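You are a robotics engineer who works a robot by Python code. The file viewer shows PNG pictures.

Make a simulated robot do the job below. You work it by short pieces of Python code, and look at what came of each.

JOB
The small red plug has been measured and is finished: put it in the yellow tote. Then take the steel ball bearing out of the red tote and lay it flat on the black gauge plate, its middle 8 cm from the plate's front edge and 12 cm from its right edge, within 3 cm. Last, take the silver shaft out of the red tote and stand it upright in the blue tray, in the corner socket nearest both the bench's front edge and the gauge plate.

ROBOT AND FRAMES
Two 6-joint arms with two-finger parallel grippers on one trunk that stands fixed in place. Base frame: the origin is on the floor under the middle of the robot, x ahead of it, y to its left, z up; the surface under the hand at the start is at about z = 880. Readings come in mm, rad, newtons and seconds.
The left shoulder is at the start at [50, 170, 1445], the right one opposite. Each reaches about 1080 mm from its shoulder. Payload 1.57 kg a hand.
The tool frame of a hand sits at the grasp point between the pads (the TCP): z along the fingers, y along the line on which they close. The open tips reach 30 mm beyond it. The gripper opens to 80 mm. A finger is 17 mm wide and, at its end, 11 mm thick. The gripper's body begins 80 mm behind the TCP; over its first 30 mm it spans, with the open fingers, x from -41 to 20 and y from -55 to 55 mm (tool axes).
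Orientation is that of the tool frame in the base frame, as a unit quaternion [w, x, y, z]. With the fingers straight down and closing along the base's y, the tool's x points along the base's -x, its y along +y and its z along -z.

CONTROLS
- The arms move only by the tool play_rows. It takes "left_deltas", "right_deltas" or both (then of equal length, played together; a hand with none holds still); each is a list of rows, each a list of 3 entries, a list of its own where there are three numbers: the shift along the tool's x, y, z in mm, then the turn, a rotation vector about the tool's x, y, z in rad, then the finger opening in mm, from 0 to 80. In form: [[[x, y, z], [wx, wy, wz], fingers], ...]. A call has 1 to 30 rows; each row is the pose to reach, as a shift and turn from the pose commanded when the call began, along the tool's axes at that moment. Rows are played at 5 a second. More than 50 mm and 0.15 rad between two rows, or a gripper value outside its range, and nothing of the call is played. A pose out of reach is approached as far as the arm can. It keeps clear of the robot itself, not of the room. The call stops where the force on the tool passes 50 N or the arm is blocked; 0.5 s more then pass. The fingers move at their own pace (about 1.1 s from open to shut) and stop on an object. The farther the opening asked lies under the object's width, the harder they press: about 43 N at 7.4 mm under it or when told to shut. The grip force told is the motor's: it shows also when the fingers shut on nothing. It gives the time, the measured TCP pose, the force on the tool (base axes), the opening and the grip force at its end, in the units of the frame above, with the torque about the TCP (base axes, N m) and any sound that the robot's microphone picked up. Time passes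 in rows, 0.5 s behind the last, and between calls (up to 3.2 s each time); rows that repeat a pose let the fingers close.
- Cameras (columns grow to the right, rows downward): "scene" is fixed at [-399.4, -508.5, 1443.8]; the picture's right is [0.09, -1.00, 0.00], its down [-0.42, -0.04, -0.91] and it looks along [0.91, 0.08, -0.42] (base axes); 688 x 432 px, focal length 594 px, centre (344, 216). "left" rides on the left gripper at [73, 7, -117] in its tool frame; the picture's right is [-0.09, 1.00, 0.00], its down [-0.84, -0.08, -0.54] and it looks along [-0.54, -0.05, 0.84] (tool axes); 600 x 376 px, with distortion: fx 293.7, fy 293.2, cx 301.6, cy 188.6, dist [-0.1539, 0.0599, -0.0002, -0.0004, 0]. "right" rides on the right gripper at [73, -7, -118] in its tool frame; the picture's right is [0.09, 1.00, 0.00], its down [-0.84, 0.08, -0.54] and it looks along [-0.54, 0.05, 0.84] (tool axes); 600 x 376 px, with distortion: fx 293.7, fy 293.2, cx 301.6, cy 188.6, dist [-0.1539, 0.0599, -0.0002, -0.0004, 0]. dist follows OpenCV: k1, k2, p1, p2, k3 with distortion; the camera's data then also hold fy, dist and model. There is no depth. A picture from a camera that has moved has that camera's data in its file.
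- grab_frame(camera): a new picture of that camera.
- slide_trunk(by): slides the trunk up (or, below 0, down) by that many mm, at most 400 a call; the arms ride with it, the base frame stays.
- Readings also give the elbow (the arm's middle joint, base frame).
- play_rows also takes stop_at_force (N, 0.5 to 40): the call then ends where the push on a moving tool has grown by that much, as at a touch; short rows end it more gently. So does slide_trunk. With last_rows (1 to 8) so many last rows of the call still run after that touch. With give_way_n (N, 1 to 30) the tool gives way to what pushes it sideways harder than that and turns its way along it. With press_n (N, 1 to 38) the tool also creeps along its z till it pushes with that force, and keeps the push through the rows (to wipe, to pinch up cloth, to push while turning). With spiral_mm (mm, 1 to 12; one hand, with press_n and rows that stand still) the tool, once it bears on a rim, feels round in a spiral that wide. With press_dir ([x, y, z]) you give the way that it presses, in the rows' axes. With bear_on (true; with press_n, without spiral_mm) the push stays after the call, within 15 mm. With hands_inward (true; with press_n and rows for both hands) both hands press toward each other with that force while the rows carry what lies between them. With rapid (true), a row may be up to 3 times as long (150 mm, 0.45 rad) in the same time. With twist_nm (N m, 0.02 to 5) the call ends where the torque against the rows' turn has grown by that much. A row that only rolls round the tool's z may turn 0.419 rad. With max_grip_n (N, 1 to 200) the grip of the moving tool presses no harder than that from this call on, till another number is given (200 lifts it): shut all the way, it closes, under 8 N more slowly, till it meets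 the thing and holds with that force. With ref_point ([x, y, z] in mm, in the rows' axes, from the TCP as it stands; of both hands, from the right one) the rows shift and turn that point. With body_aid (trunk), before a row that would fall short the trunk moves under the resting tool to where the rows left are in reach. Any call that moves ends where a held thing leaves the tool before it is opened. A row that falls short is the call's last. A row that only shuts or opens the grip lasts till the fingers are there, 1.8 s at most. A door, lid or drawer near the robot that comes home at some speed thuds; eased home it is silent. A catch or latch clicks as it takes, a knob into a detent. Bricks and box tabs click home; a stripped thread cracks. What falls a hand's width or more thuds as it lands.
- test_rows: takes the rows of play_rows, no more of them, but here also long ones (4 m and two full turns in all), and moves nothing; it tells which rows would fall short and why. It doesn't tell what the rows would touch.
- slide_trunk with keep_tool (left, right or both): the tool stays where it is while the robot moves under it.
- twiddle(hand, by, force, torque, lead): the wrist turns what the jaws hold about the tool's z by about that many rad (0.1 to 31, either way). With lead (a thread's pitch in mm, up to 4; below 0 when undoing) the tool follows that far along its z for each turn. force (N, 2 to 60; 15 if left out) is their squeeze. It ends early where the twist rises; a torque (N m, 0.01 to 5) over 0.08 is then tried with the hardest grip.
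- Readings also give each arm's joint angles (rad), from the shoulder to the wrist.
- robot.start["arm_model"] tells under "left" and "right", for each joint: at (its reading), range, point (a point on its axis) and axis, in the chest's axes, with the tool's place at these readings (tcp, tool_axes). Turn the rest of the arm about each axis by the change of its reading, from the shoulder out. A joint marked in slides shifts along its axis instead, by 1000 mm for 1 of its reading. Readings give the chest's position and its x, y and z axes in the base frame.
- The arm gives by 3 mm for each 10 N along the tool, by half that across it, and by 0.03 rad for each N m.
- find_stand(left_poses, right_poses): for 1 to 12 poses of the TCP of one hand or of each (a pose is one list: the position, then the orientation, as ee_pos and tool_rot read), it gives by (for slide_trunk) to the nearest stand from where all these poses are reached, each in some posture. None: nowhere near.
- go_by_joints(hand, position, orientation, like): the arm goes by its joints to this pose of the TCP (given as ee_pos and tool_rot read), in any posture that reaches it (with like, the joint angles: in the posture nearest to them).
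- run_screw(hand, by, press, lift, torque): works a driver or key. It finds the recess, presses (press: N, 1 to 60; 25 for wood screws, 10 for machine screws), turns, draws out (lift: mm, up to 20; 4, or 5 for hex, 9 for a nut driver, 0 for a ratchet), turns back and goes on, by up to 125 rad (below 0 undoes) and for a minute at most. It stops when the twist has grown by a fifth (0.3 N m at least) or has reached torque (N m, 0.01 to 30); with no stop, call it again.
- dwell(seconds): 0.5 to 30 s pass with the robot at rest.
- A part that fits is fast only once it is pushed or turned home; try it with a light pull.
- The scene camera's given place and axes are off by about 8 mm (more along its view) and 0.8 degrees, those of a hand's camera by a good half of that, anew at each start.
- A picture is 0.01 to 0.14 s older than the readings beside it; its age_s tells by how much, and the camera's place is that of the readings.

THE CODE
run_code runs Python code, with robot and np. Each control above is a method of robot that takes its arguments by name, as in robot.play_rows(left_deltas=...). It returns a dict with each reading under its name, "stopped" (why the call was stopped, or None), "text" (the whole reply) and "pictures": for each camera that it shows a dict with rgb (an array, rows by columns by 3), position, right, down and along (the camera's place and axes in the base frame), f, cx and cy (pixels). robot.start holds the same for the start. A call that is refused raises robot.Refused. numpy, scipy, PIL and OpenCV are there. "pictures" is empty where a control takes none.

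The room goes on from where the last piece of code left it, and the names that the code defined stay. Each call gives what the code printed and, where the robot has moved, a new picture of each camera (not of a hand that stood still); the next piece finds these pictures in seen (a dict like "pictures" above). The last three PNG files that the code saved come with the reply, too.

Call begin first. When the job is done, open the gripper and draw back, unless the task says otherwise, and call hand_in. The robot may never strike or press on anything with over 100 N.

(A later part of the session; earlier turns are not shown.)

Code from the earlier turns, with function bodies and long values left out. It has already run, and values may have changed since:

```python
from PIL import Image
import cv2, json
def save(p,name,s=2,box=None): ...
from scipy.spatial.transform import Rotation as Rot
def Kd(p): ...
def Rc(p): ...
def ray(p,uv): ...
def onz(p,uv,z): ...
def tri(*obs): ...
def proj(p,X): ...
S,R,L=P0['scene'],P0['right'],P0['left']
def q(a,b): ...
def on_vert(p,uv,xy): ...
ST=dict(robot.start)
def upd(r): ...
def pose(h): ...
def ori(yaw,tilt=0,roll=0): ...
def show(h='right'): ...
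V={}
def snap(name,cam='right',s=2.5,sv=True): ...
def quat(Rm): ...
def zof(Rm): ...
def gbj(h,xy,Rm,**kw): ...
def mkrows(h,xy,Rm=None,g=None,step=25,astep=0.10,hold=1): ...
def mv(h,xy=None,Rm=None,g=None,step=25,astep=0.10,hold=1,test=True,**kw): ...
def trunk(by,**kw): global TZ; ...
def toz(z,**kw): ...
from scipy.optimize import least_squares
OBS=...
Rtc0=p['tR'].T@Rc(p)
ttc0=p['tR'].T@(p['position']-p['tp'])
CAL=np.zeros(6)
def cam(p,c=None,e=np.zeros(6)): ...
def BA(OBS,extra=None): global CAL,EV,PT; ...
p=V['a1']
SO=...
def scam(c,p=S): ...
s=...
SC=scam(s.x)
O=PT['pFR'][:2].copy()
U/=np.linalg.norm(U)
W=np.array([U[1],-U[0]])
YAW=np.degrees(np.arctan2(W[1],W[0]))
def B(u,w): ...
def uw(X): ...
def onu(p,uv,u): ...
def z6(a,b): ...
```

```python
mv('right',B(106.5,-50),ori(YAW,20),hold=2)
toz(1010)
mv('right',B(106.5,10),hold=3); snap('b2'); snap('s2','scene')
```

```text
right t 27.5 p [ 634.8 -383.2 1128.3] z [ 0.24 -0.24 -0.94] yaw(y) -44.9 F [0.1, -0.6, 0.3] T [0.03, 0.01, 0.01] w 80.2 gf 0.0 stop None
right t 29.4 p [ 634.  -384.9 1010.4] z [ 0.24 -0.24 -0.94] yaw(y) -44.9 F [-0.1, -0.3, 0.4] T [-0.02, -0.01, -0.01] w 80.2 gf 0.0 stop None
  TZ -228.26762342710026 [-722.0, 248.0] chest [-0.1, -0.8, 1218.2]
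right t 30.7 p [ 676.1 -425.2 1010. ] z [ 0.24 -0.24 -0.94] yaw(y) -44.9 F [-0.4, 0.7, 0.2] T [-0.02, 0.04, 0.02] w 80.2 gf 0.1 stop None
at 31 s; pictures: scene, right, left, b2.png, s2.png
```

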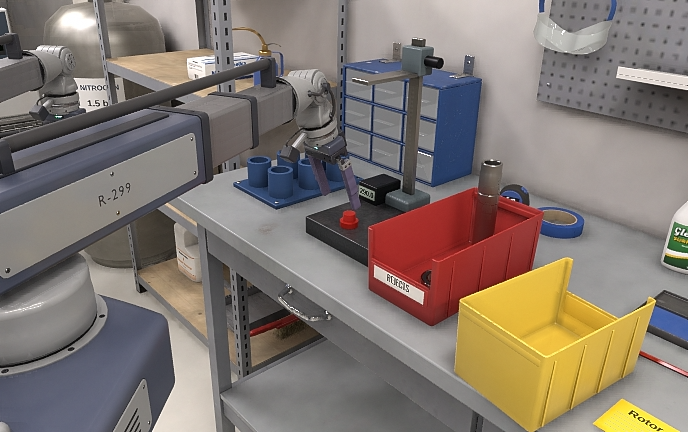

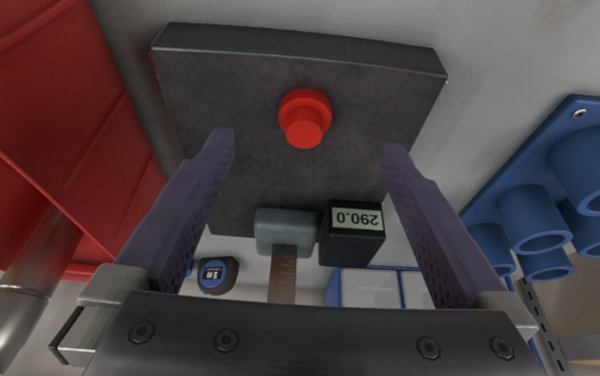

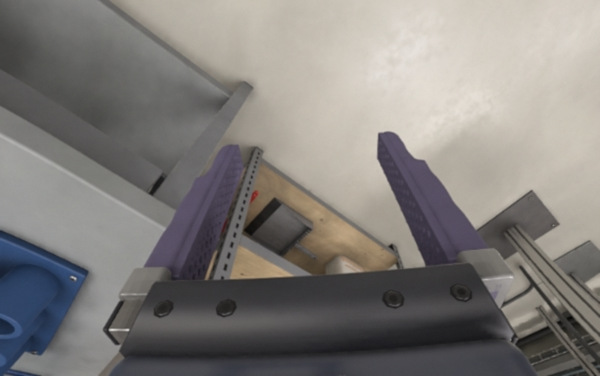

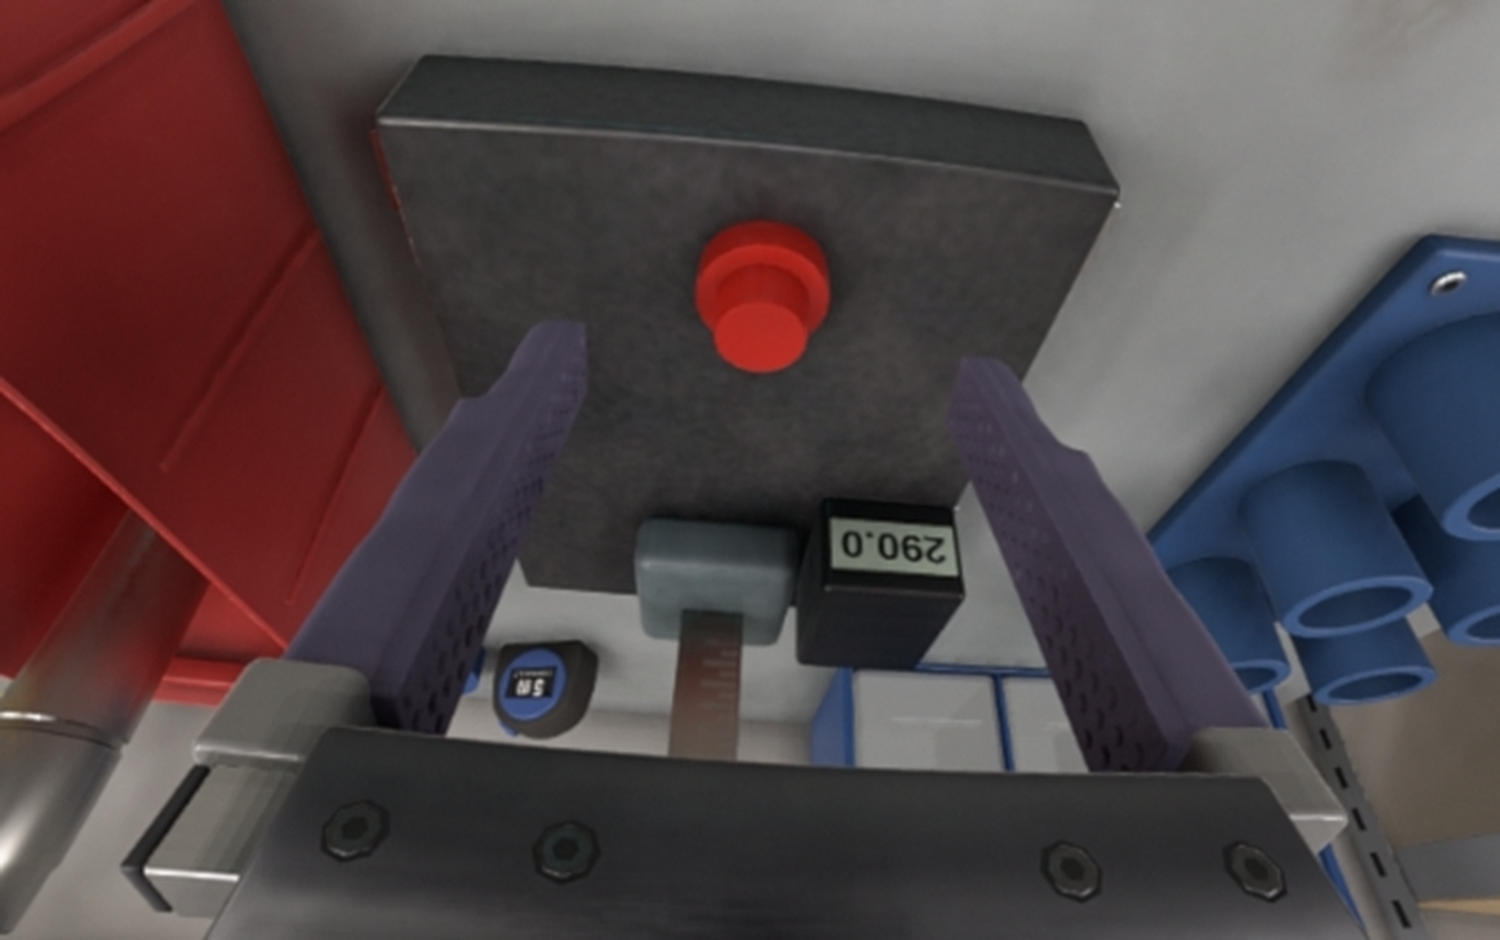

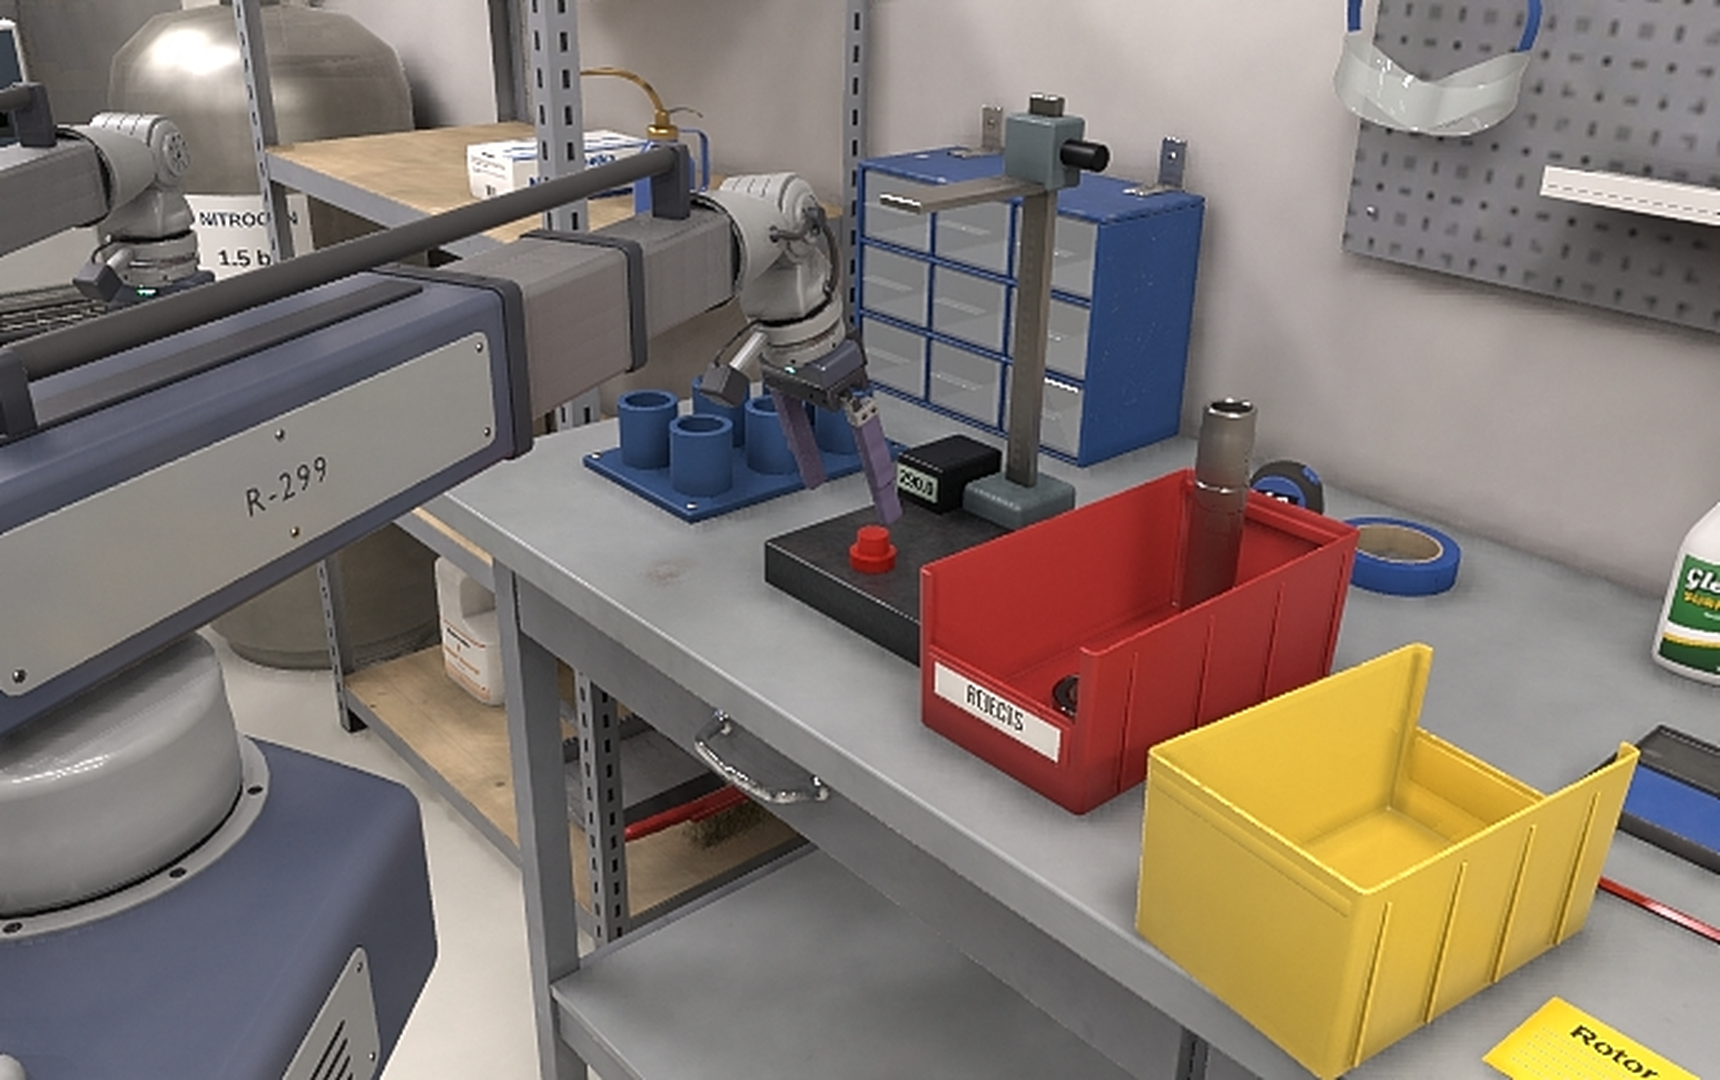

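```python
OBS['plug'].update(b1=(740,454),b2=(760,337))
OBS['pFL'].update(b1=(943,369),b2=(1119,192))
OBS['pFR'].update(b2=(378,121))
OBS['pBR'].update(b1=(556,693),b2=(527,585))
OBS['sFR'].update(b1=(1179,424),b2=(1448,283))
OBS['sFL'].update(b1=(1430,450))
OBS['sock1'].update(b1=(1268,551))
OBS['sock2'].update(b1=(1414,560))
def fingers(c):
    p=V['a1'];C=cam(p,c)
    T=np.array([[8.5,-40,30],[-8.5,-40,30],[8.5,40,30],[-8.5,40,30]])
    uv=np.array([q(585,323),q(587,388),q(963,358),q(947,422)])
    return ((proj(C,p['tp']+T@p['tR'].T)-uv)/2.0).ravel()
BA(OBS,fingers);print(fingers(CAL)*2)
for n in PT: print(n,uw(PT[n]))
def circ(c,r,n=90): a=np.linspace(0,2*np.pi,n); return np.c_[c[0]+r*np.cos(a),c[1]+r*np.sin(a),np.full(n,c[2])]
def overlay(name,curves,box,s=6,out='o.png',C=None):
    p=V[name]
    if C is None: C=cam(p,CAL,EV.get(name,np.zeros(6)))
    im=np.array(Image.fromarray(p['rgb'].astype(np.uint8)).crop(box).resize((int((box[2]-box[0])*s),int((box[3]-box[1])*s)),Image.LANCZOS))
    for cv in curves:
        uv=(proj(C,cv)+0.5-box[:2])*s-0.5
        for a in uv: cv2.circle(im,(int(round(a[0])),int(round(a[1]))),1,(0,255,0),-1)
    Image.fromarray(im).save(out)
pl=PT['plug']
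overlay('b2',[circ(pl,12.5),circ(pl-[0,0,18],19),circ(pl-[0,0,18],12.5),circ(pl-[0,0,32],19)],(255,70,355,170),9,'o1.png')
be=PT['bear']
overlay('a1',[circ(be,34),circ(be,20)],(285,65,365,145),11,'o2.png')
```

```text
cal [-2.47  2.39  2.63] [-0.74 -0.34 -0.26] sd [0.82 0.86 1.49] [0.14 0.1  0.11] rms 0.6779045658189773
sFR [ 860.7 -270.6  892.8] [0.8 0.8 1.7] [0.2, 0.1, 0.3, 0.2, 0.2, 0.3, 0.1, 0.1, 0.3]
sFL [ 978.2 -153.1  892.9] [1.1 0.9 2. ] [0.3, 0.2, 0.2, 0.4, 0.2, 0.2, 0.4, 0.1, 0.1]
sBR [1042.9 -452.3  892.2] [2.  1.2 2.5] [0.1, 0.0, 0.5, 0.1, 0.2]
sock1 [ 914.3 -269.8  953.6] [0.8 0.8 1.7] [0.3, 0.1, 0.1, 0.1, 0.3, 0.1]
sock2 [ 976.3 -206.1  954.4] [1.3 0.9 2. ] [0.4, 1.2, 0.8, 0.8, 0.1, 0.5, 1.9, 0.2]
plug [ 697.1 -448.   947.8] [0.8 0.9 1.6] [0.3, 0.8, 0.7, 0.6, 0.3, 0.5, 0.5, 0.5, 0.5]
shaft [ 620.6 -705.4 1094. ] [1.  1.  1.7] [0.2, 0.3, 0.4, 0.2]
bear [ 537.7 -622.2  895.5] [1.8 1.1 5.5] [0.1, 0.1]
pFL [ 735.3 -354.9  916.4] [0.8 0.8 1.6] [0.4, 0.1, 1.0, 0.4, 0.9, 0.6, 0.1, 0.6, 1.2]
pFR [ 595.4 -496.3  915.8] [0.9 1.3 2. ] [1.2, 1.1, 0.2, 0.3]
pBR [ 775.7 -675.4  919.2] [1.  1.2 1.9] [0.2, 0.4, 0.6, 0.3, 0.2, 0.1, 0.1, 0.2]
brk [ 772.1 -370.   883.9] [0.8 1.  2. ] [0.1, 0.2, 0.4, 0.3, 0.4, 1.3, 0.4]
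rFL [ 516.2 -489.9 1003.1] [1.4 1.5 3.9] [0.3, 0.3]
rFR [ 406.5 -602.1 1004.5] [1.  1.1 2. ] [0.2, 0.5, 0.1, 0.4]
rBL [ 723.  -696.5 1006.8] [1.1 1.1 1.9] [1.0, 0.5, 0.4, 0.1]
bench [954.3  34.5 875.8] [1.8 1.9 3.6] [0.1, 0.2, 0.2, 0.1]
yBL [ 439.6 -801.2 1009.2] [1.1 1.4 2.3] [0.2, 0.5, 0.4, 0.6]
[ 2.01  0.19  1.91  2.24 -2.48 -0.82 -2.9   0.26]
sFR [347.   30.1 892.8]
sFL [513.3  30.8 892.9]
sBR [346.3 287.4 892.2]
sock1 [385.3  67.6 953.6]
sock2 [474.2  66.8 954.4]
plug [105.9  38.7 947.8]
shaft [-130.8  165.6 1094. ]
bear [-130.    48.1  895.5]
pFL [198.9   0.4 916.4]
pFR [  0.    0.5 915.8]
pBR [ -0.3 254.6 919.2]
brk [214.1  37.1 883.9]
rFL [ -51.2  -60.3 1003.1]
rFR [-208.1  -59.2 1004.5]
rBL [ -52.4  232.  1006.8]
bench [ 629.7 -118.2  875.8]
yBL [-326.3  104.5 1009.2]
at 31 s; pictures: o1.png, o2.png
```

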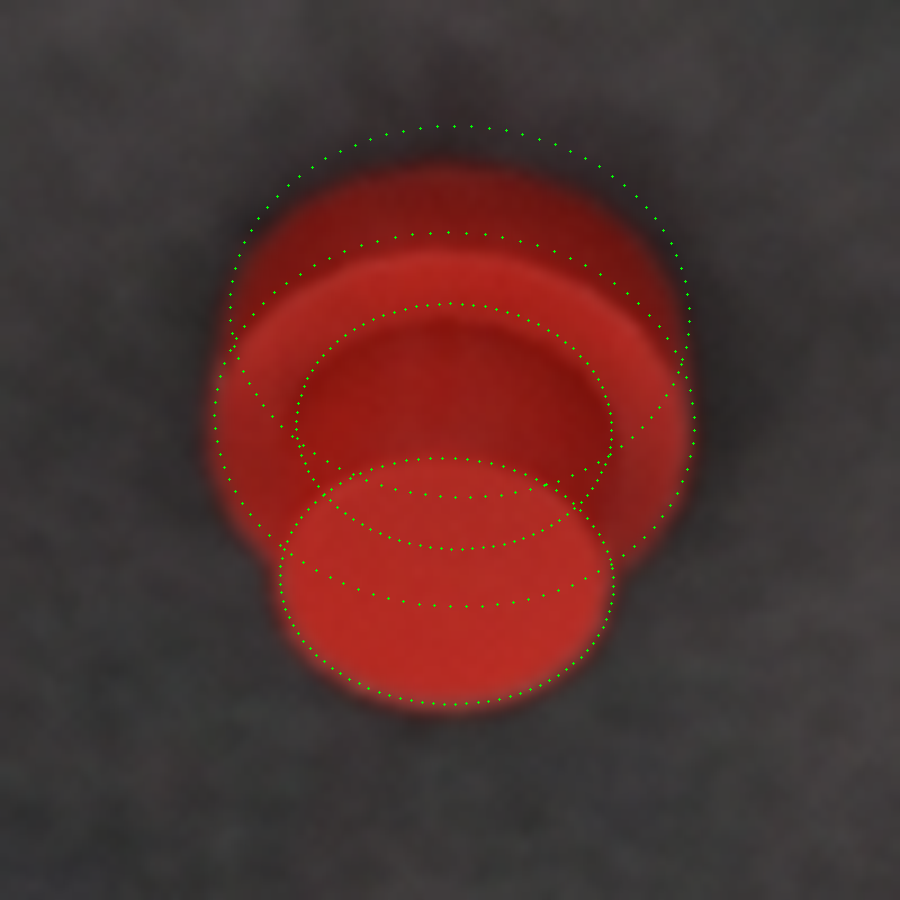

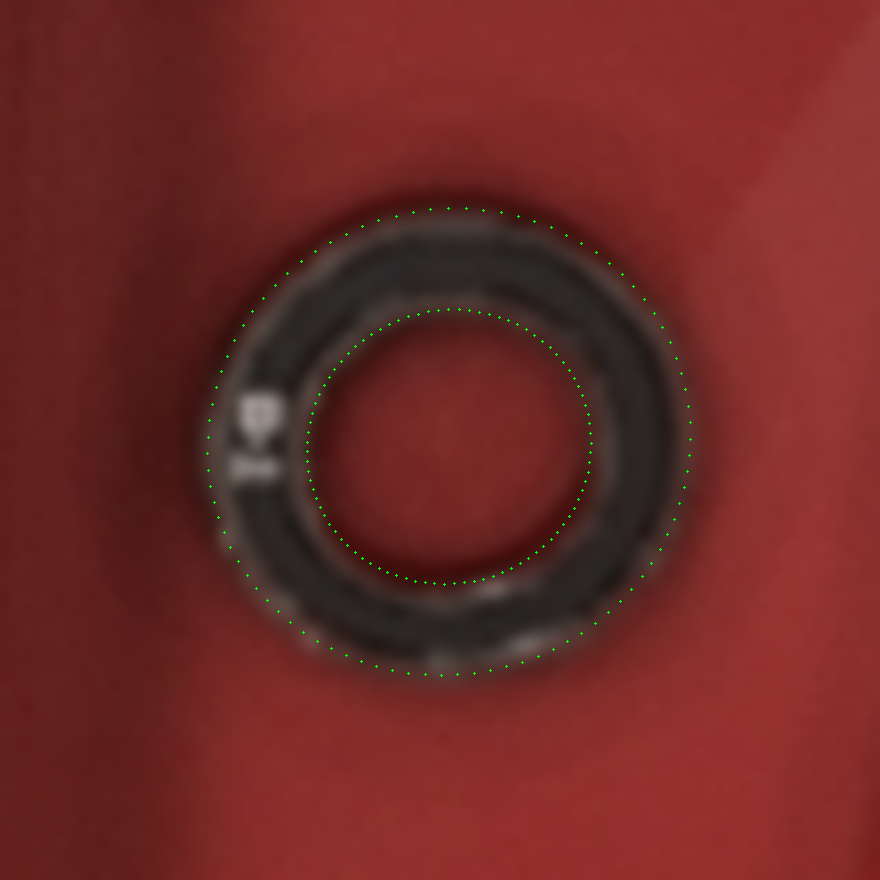

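```python
mv('right',B(105.7,30),g=55,hold=3)
toz(966,stop_at_force=5)
snap('b3'); snap('s3','scene',sv=False); save(V['s3'],'s3.png',6,(270,110,420,260))
```

```text
right t 31.7 p [ 691.2 -440.  1008.4] z [ 0.24 -0.24 -0.94] yaw(y) -44.9 F [0.5, 0.0, 0.2] T [-0.01, -0.01, 0.0] w 55.1 gf 0.0 stop None
right t 34.9 p [ 690.1 -440.8  965. ] z [ 0.24 -0.24 -0.94] yaw(y) -44.9 F [-0.3, -0.4, 0.8] T [0.0, 0.01, 0.0] w 55.1 gf 0.0 stop None
  TZ -272.26762342710026 [-678.0, 292.0] chest [0.0, 0.3, 1173.7]
at 35 s; pictures: scene, right, left, b3.png, s3.png
```

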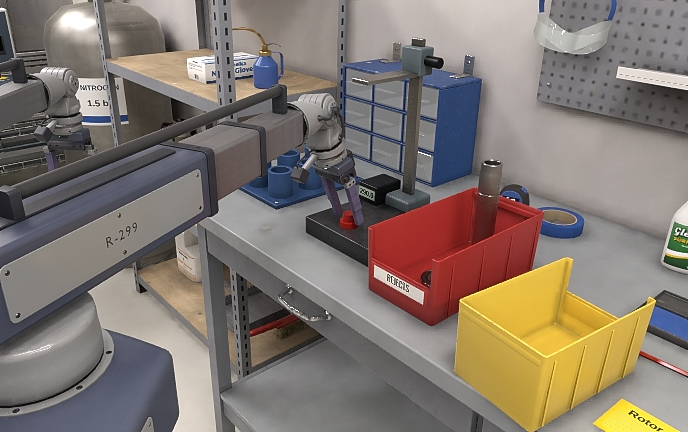

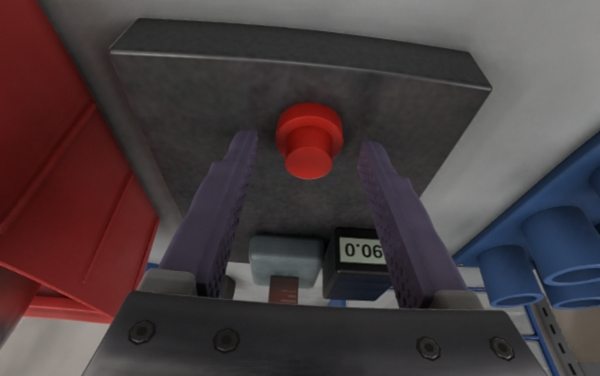

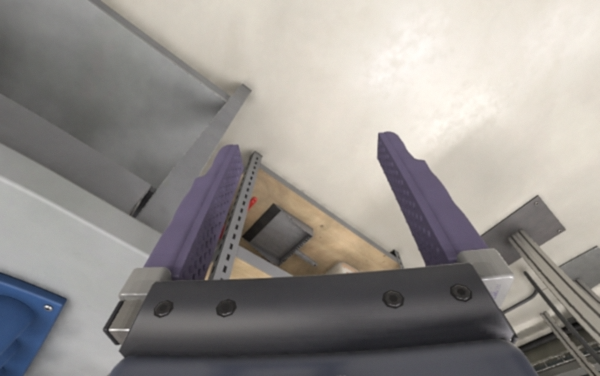

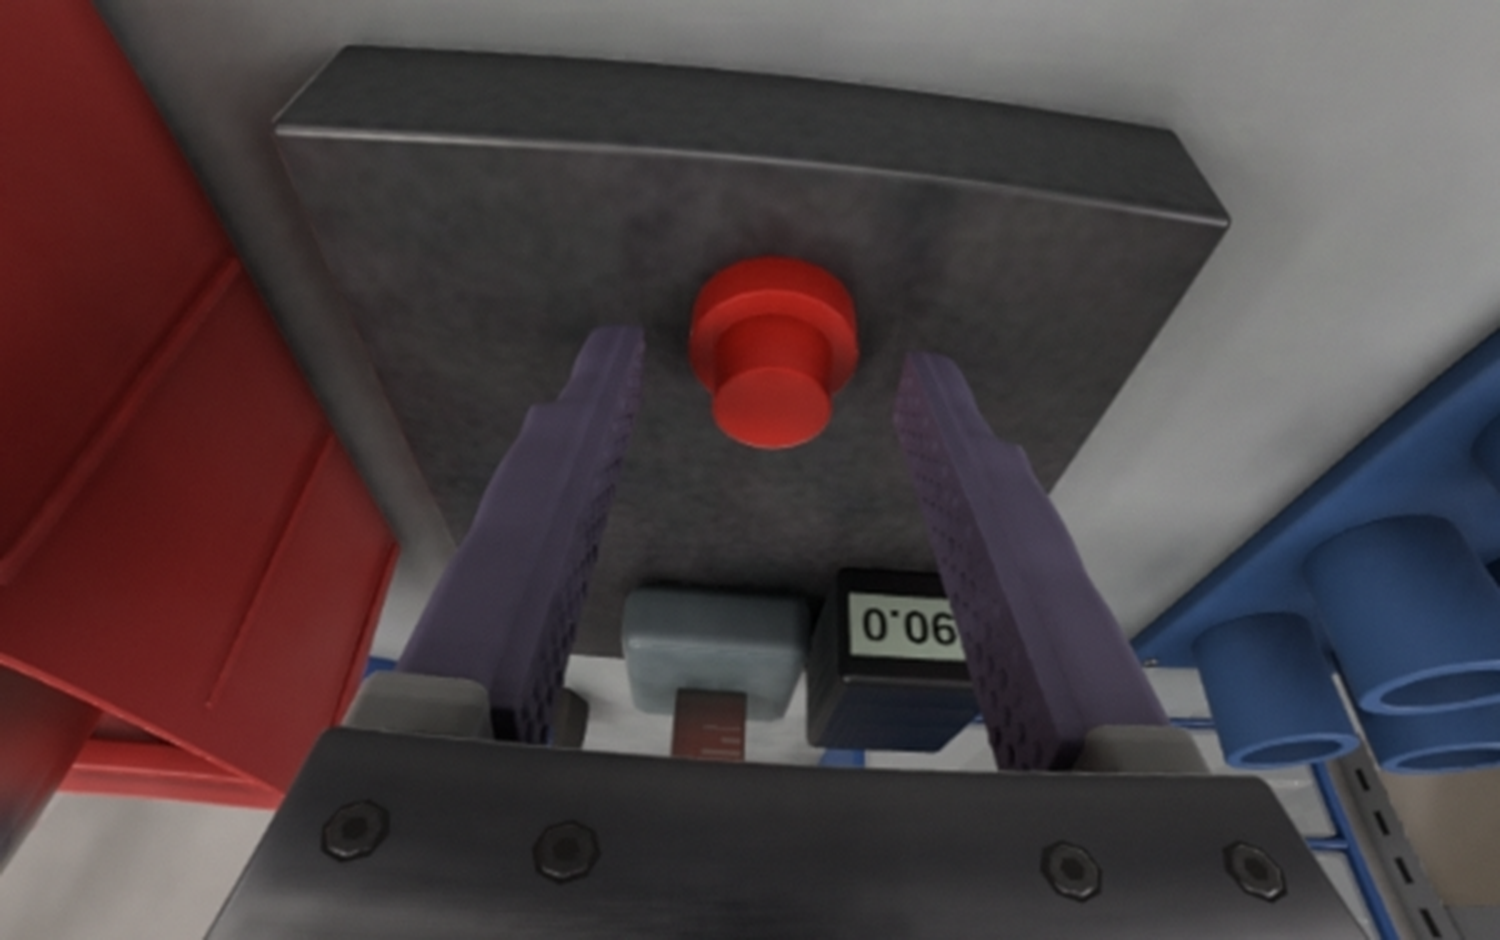

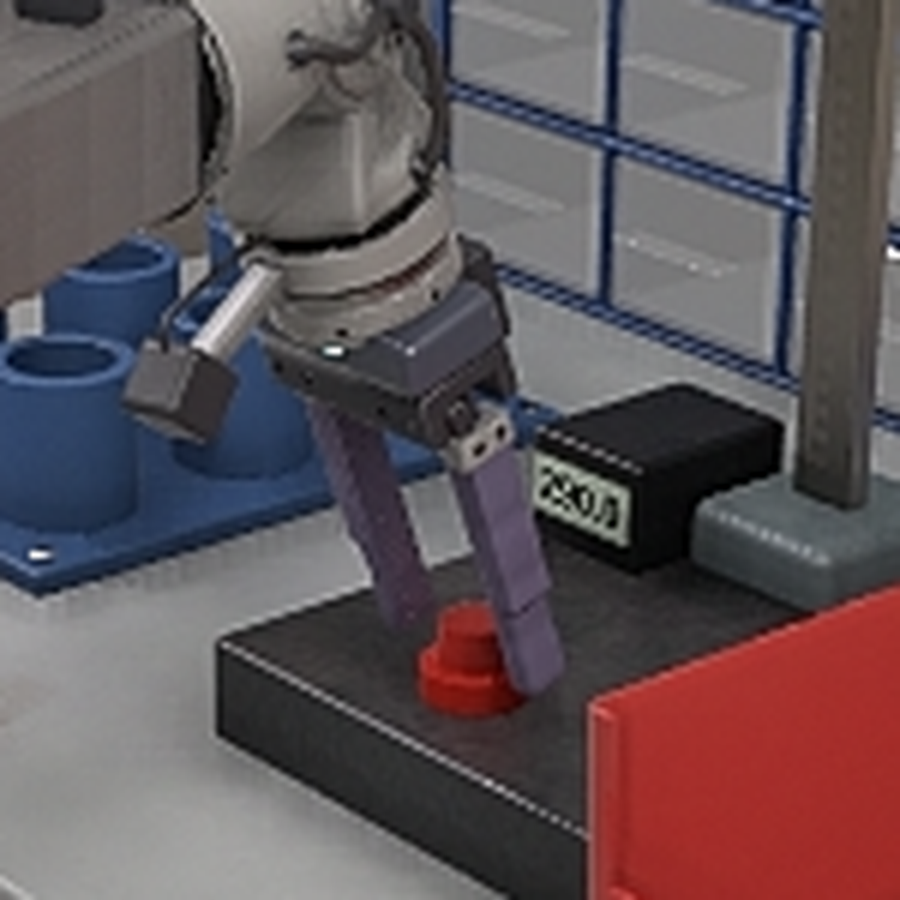

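```python
mv('right',g=0,hold=5,max_grip_n=20)
print(ST['text'][-500:])
if 20<ST['right_grip_width']<28:
    trunk(20)
snap('b4'); snap('s3','scene',sv=False); save(V['s3'],'s3.png',6,(270,110,420,260))
```

```text
right t 37.9 p [ 690.1 -440.   964.7] z [ 0.24 -0.24 -0.94] yaw(y) -45.0 F [-0.5, 0.0, 2.3] T [-0.04, -0.04, 0.0] w 24.7 gf 20.6 stop None
1, -0.067]
right_ft_force: [-0.5, 0.0, 2.3]
right_mean force: [0.04, 0.06, 0.46]
right_wrist_torque: [-0.04, -0.04, 0.0]
right_grip_width: 24.7
right_gripper_force: 20.6
right_joint angles: [0.354, 0.0, 0.113, 0.113, -0.15, -1.257, 0.454]
right_elbow: [540.6, -351.8, 1173.0]
right joints allow a turn about the tool's z of: [2.443, -3.316]
trunk travel left (down, up): [-678.0, 292.0]
chest position: [-0.2, 0.4, 1173.3]
chest axes: [[1.0, 0.0, -0.0006], [0.0, 1.0, 0.0002], [0.0006, -0.0002, 1.0]]
right t 38.9 p [ 690.8 -439.7  985.5] z [ 0.24 -0.24 -0.94] yaw(y) -45.0 F [-0.2, 0.3, -0.5] T [0.01, 0.0, 0.0] w 24.7 gf 21.2 stop None
  TZ -252.26762342710026 [-698.0, 272.0] chest [0.9, 0.3, 1192.3]
at 39 s; pictures: scene, right, left, b4.png, s3.png
```

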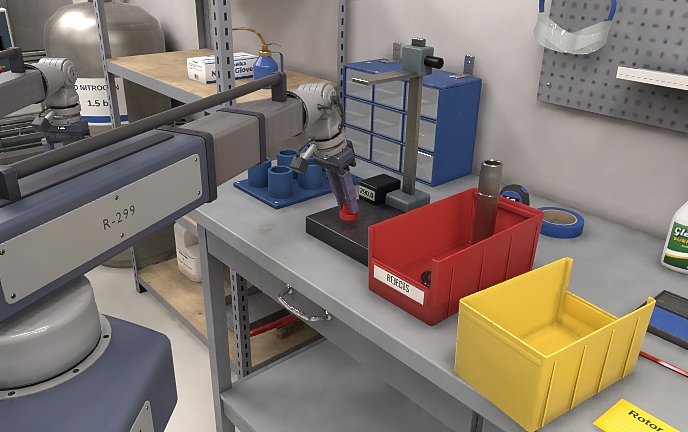

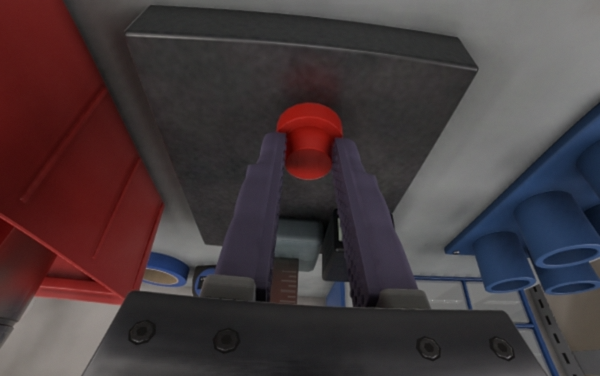

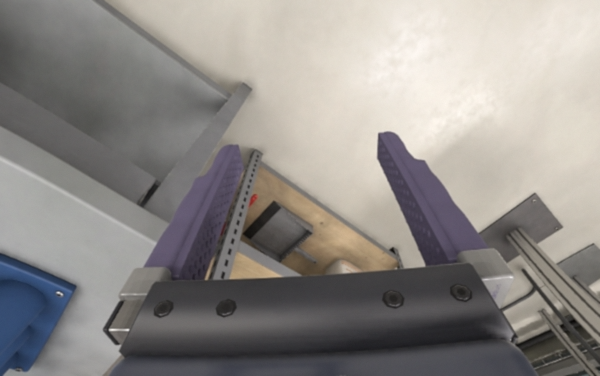

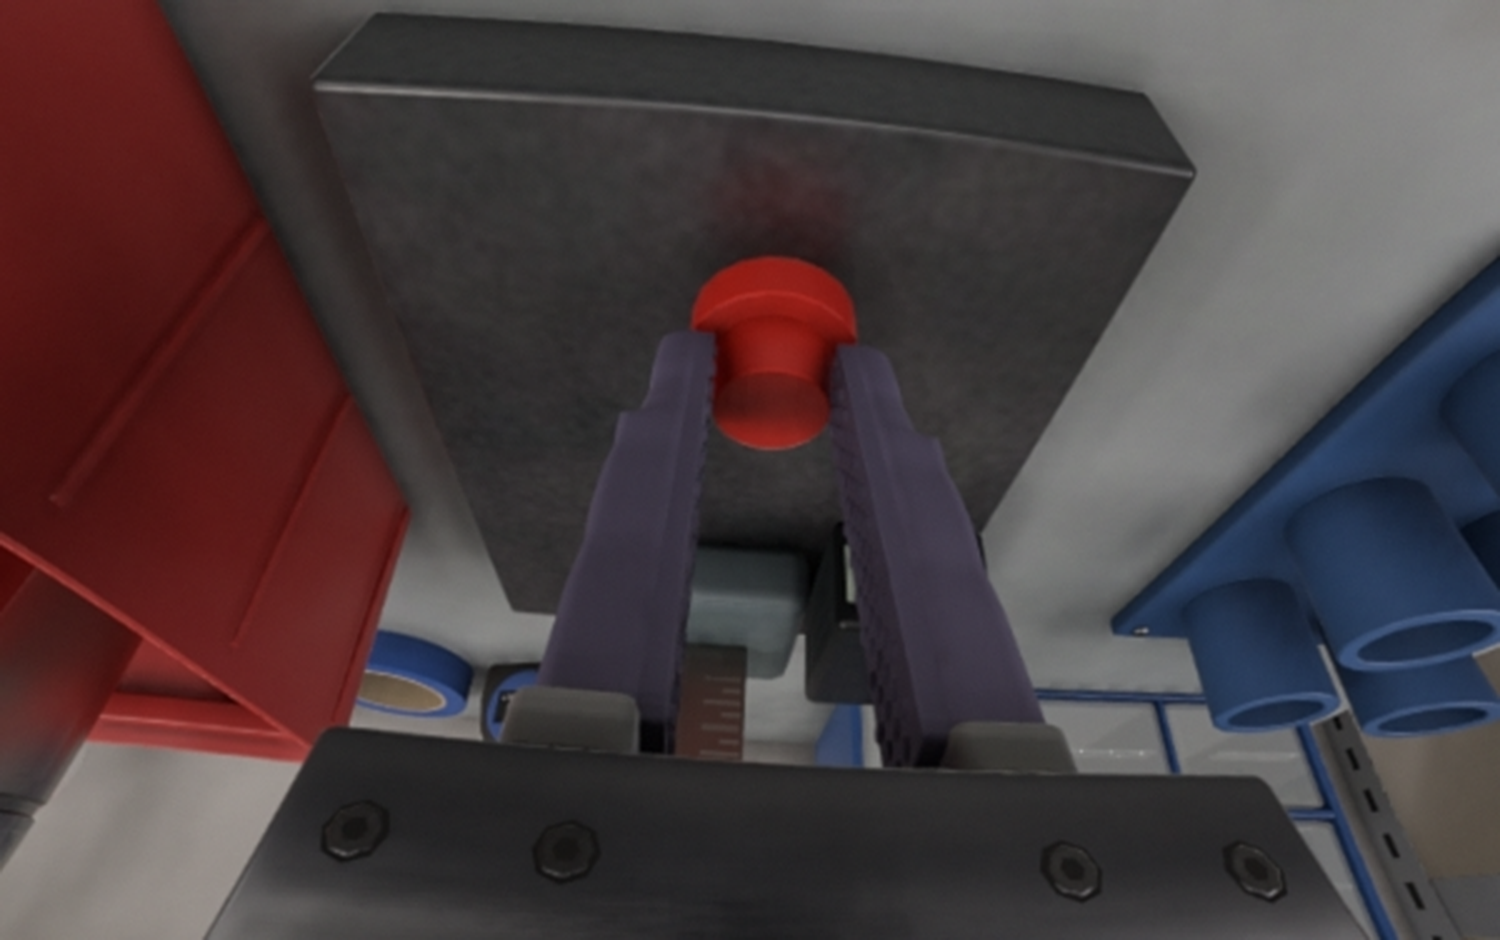

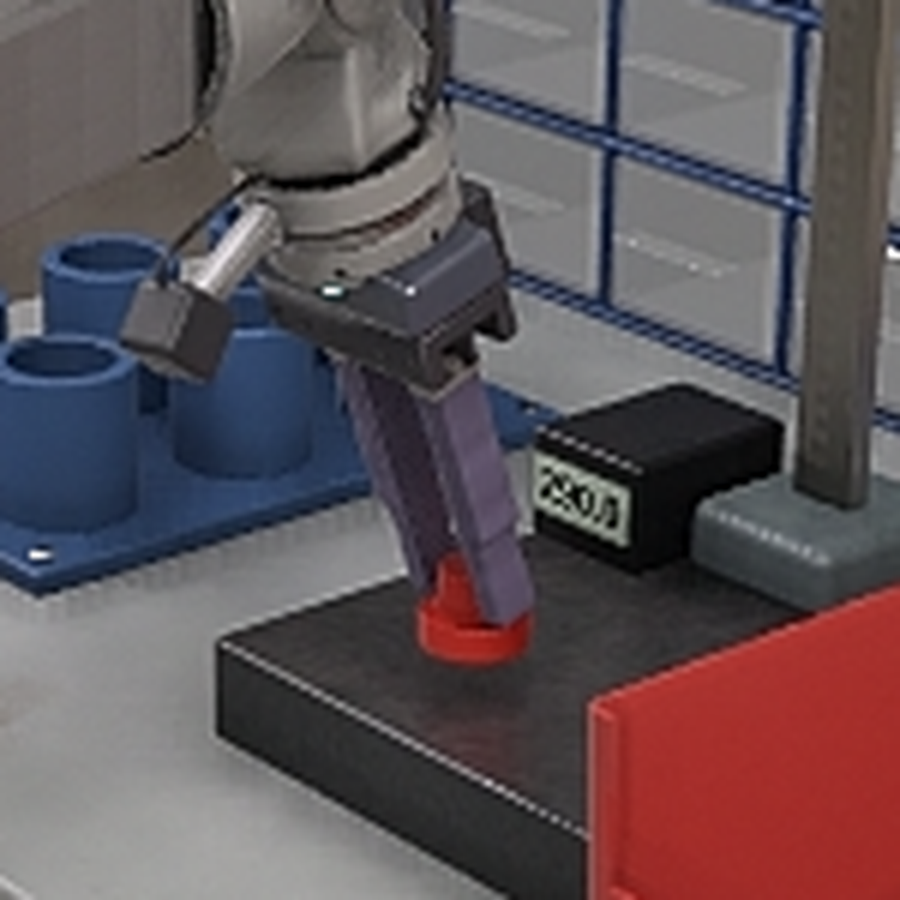

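```python
mv('right',B(105.7,-25),hold=1)
toz(1110)
mv('right',B(-130,-20),hold=3); snap('c1')
mv('right',B(-405,0),hold=3); snap('c2'); snap('s4','scene')
```

```text
right t 40.1 p [ 652.2 -401.7  985.5] z [ 0.24 -0.24 -0.94] yaw(y) -45.0 F [0.1, 0.1, 0.5] T [-0.04, 0.01, 0.01] w 24.7 gf 20.8 stop None
right t 42.1 p [ 651.7 -401.5 1108.9] z [ 0.24 -0.24 -0.94] yaw(y) -45.0 F [0.7, -0.8, -0.5] T [-0.01, 0.01, -0.06] w 24.7 gf 21.3 stop None
  TZ -128.26762342710026 [-822.0, 148.0] chest [1.1, 0.1, 1317.6]
right t 45.2 p [ 491.1 -570.3 1109.9] z [ 0.24 -0.24 -0.94] yaw(y) -44.9 F [0.6, -0.4, 0.1] T [-0.03, 0.02, 0.0] w 24.7 gf 20.6 stop None
right t 48.3 p [ 308.3 -781.1 1108.5] z [ 0.24 -0.24 -0.94] yaw(y) -44.9 F [-0.3, -0.2, 0.3] T [0.04, -0.01, -0.01] w 24.7 gf 21.4 stop None
at 48 s; pictures: scene, right, left, c1.png, c2.png, s4.png
```

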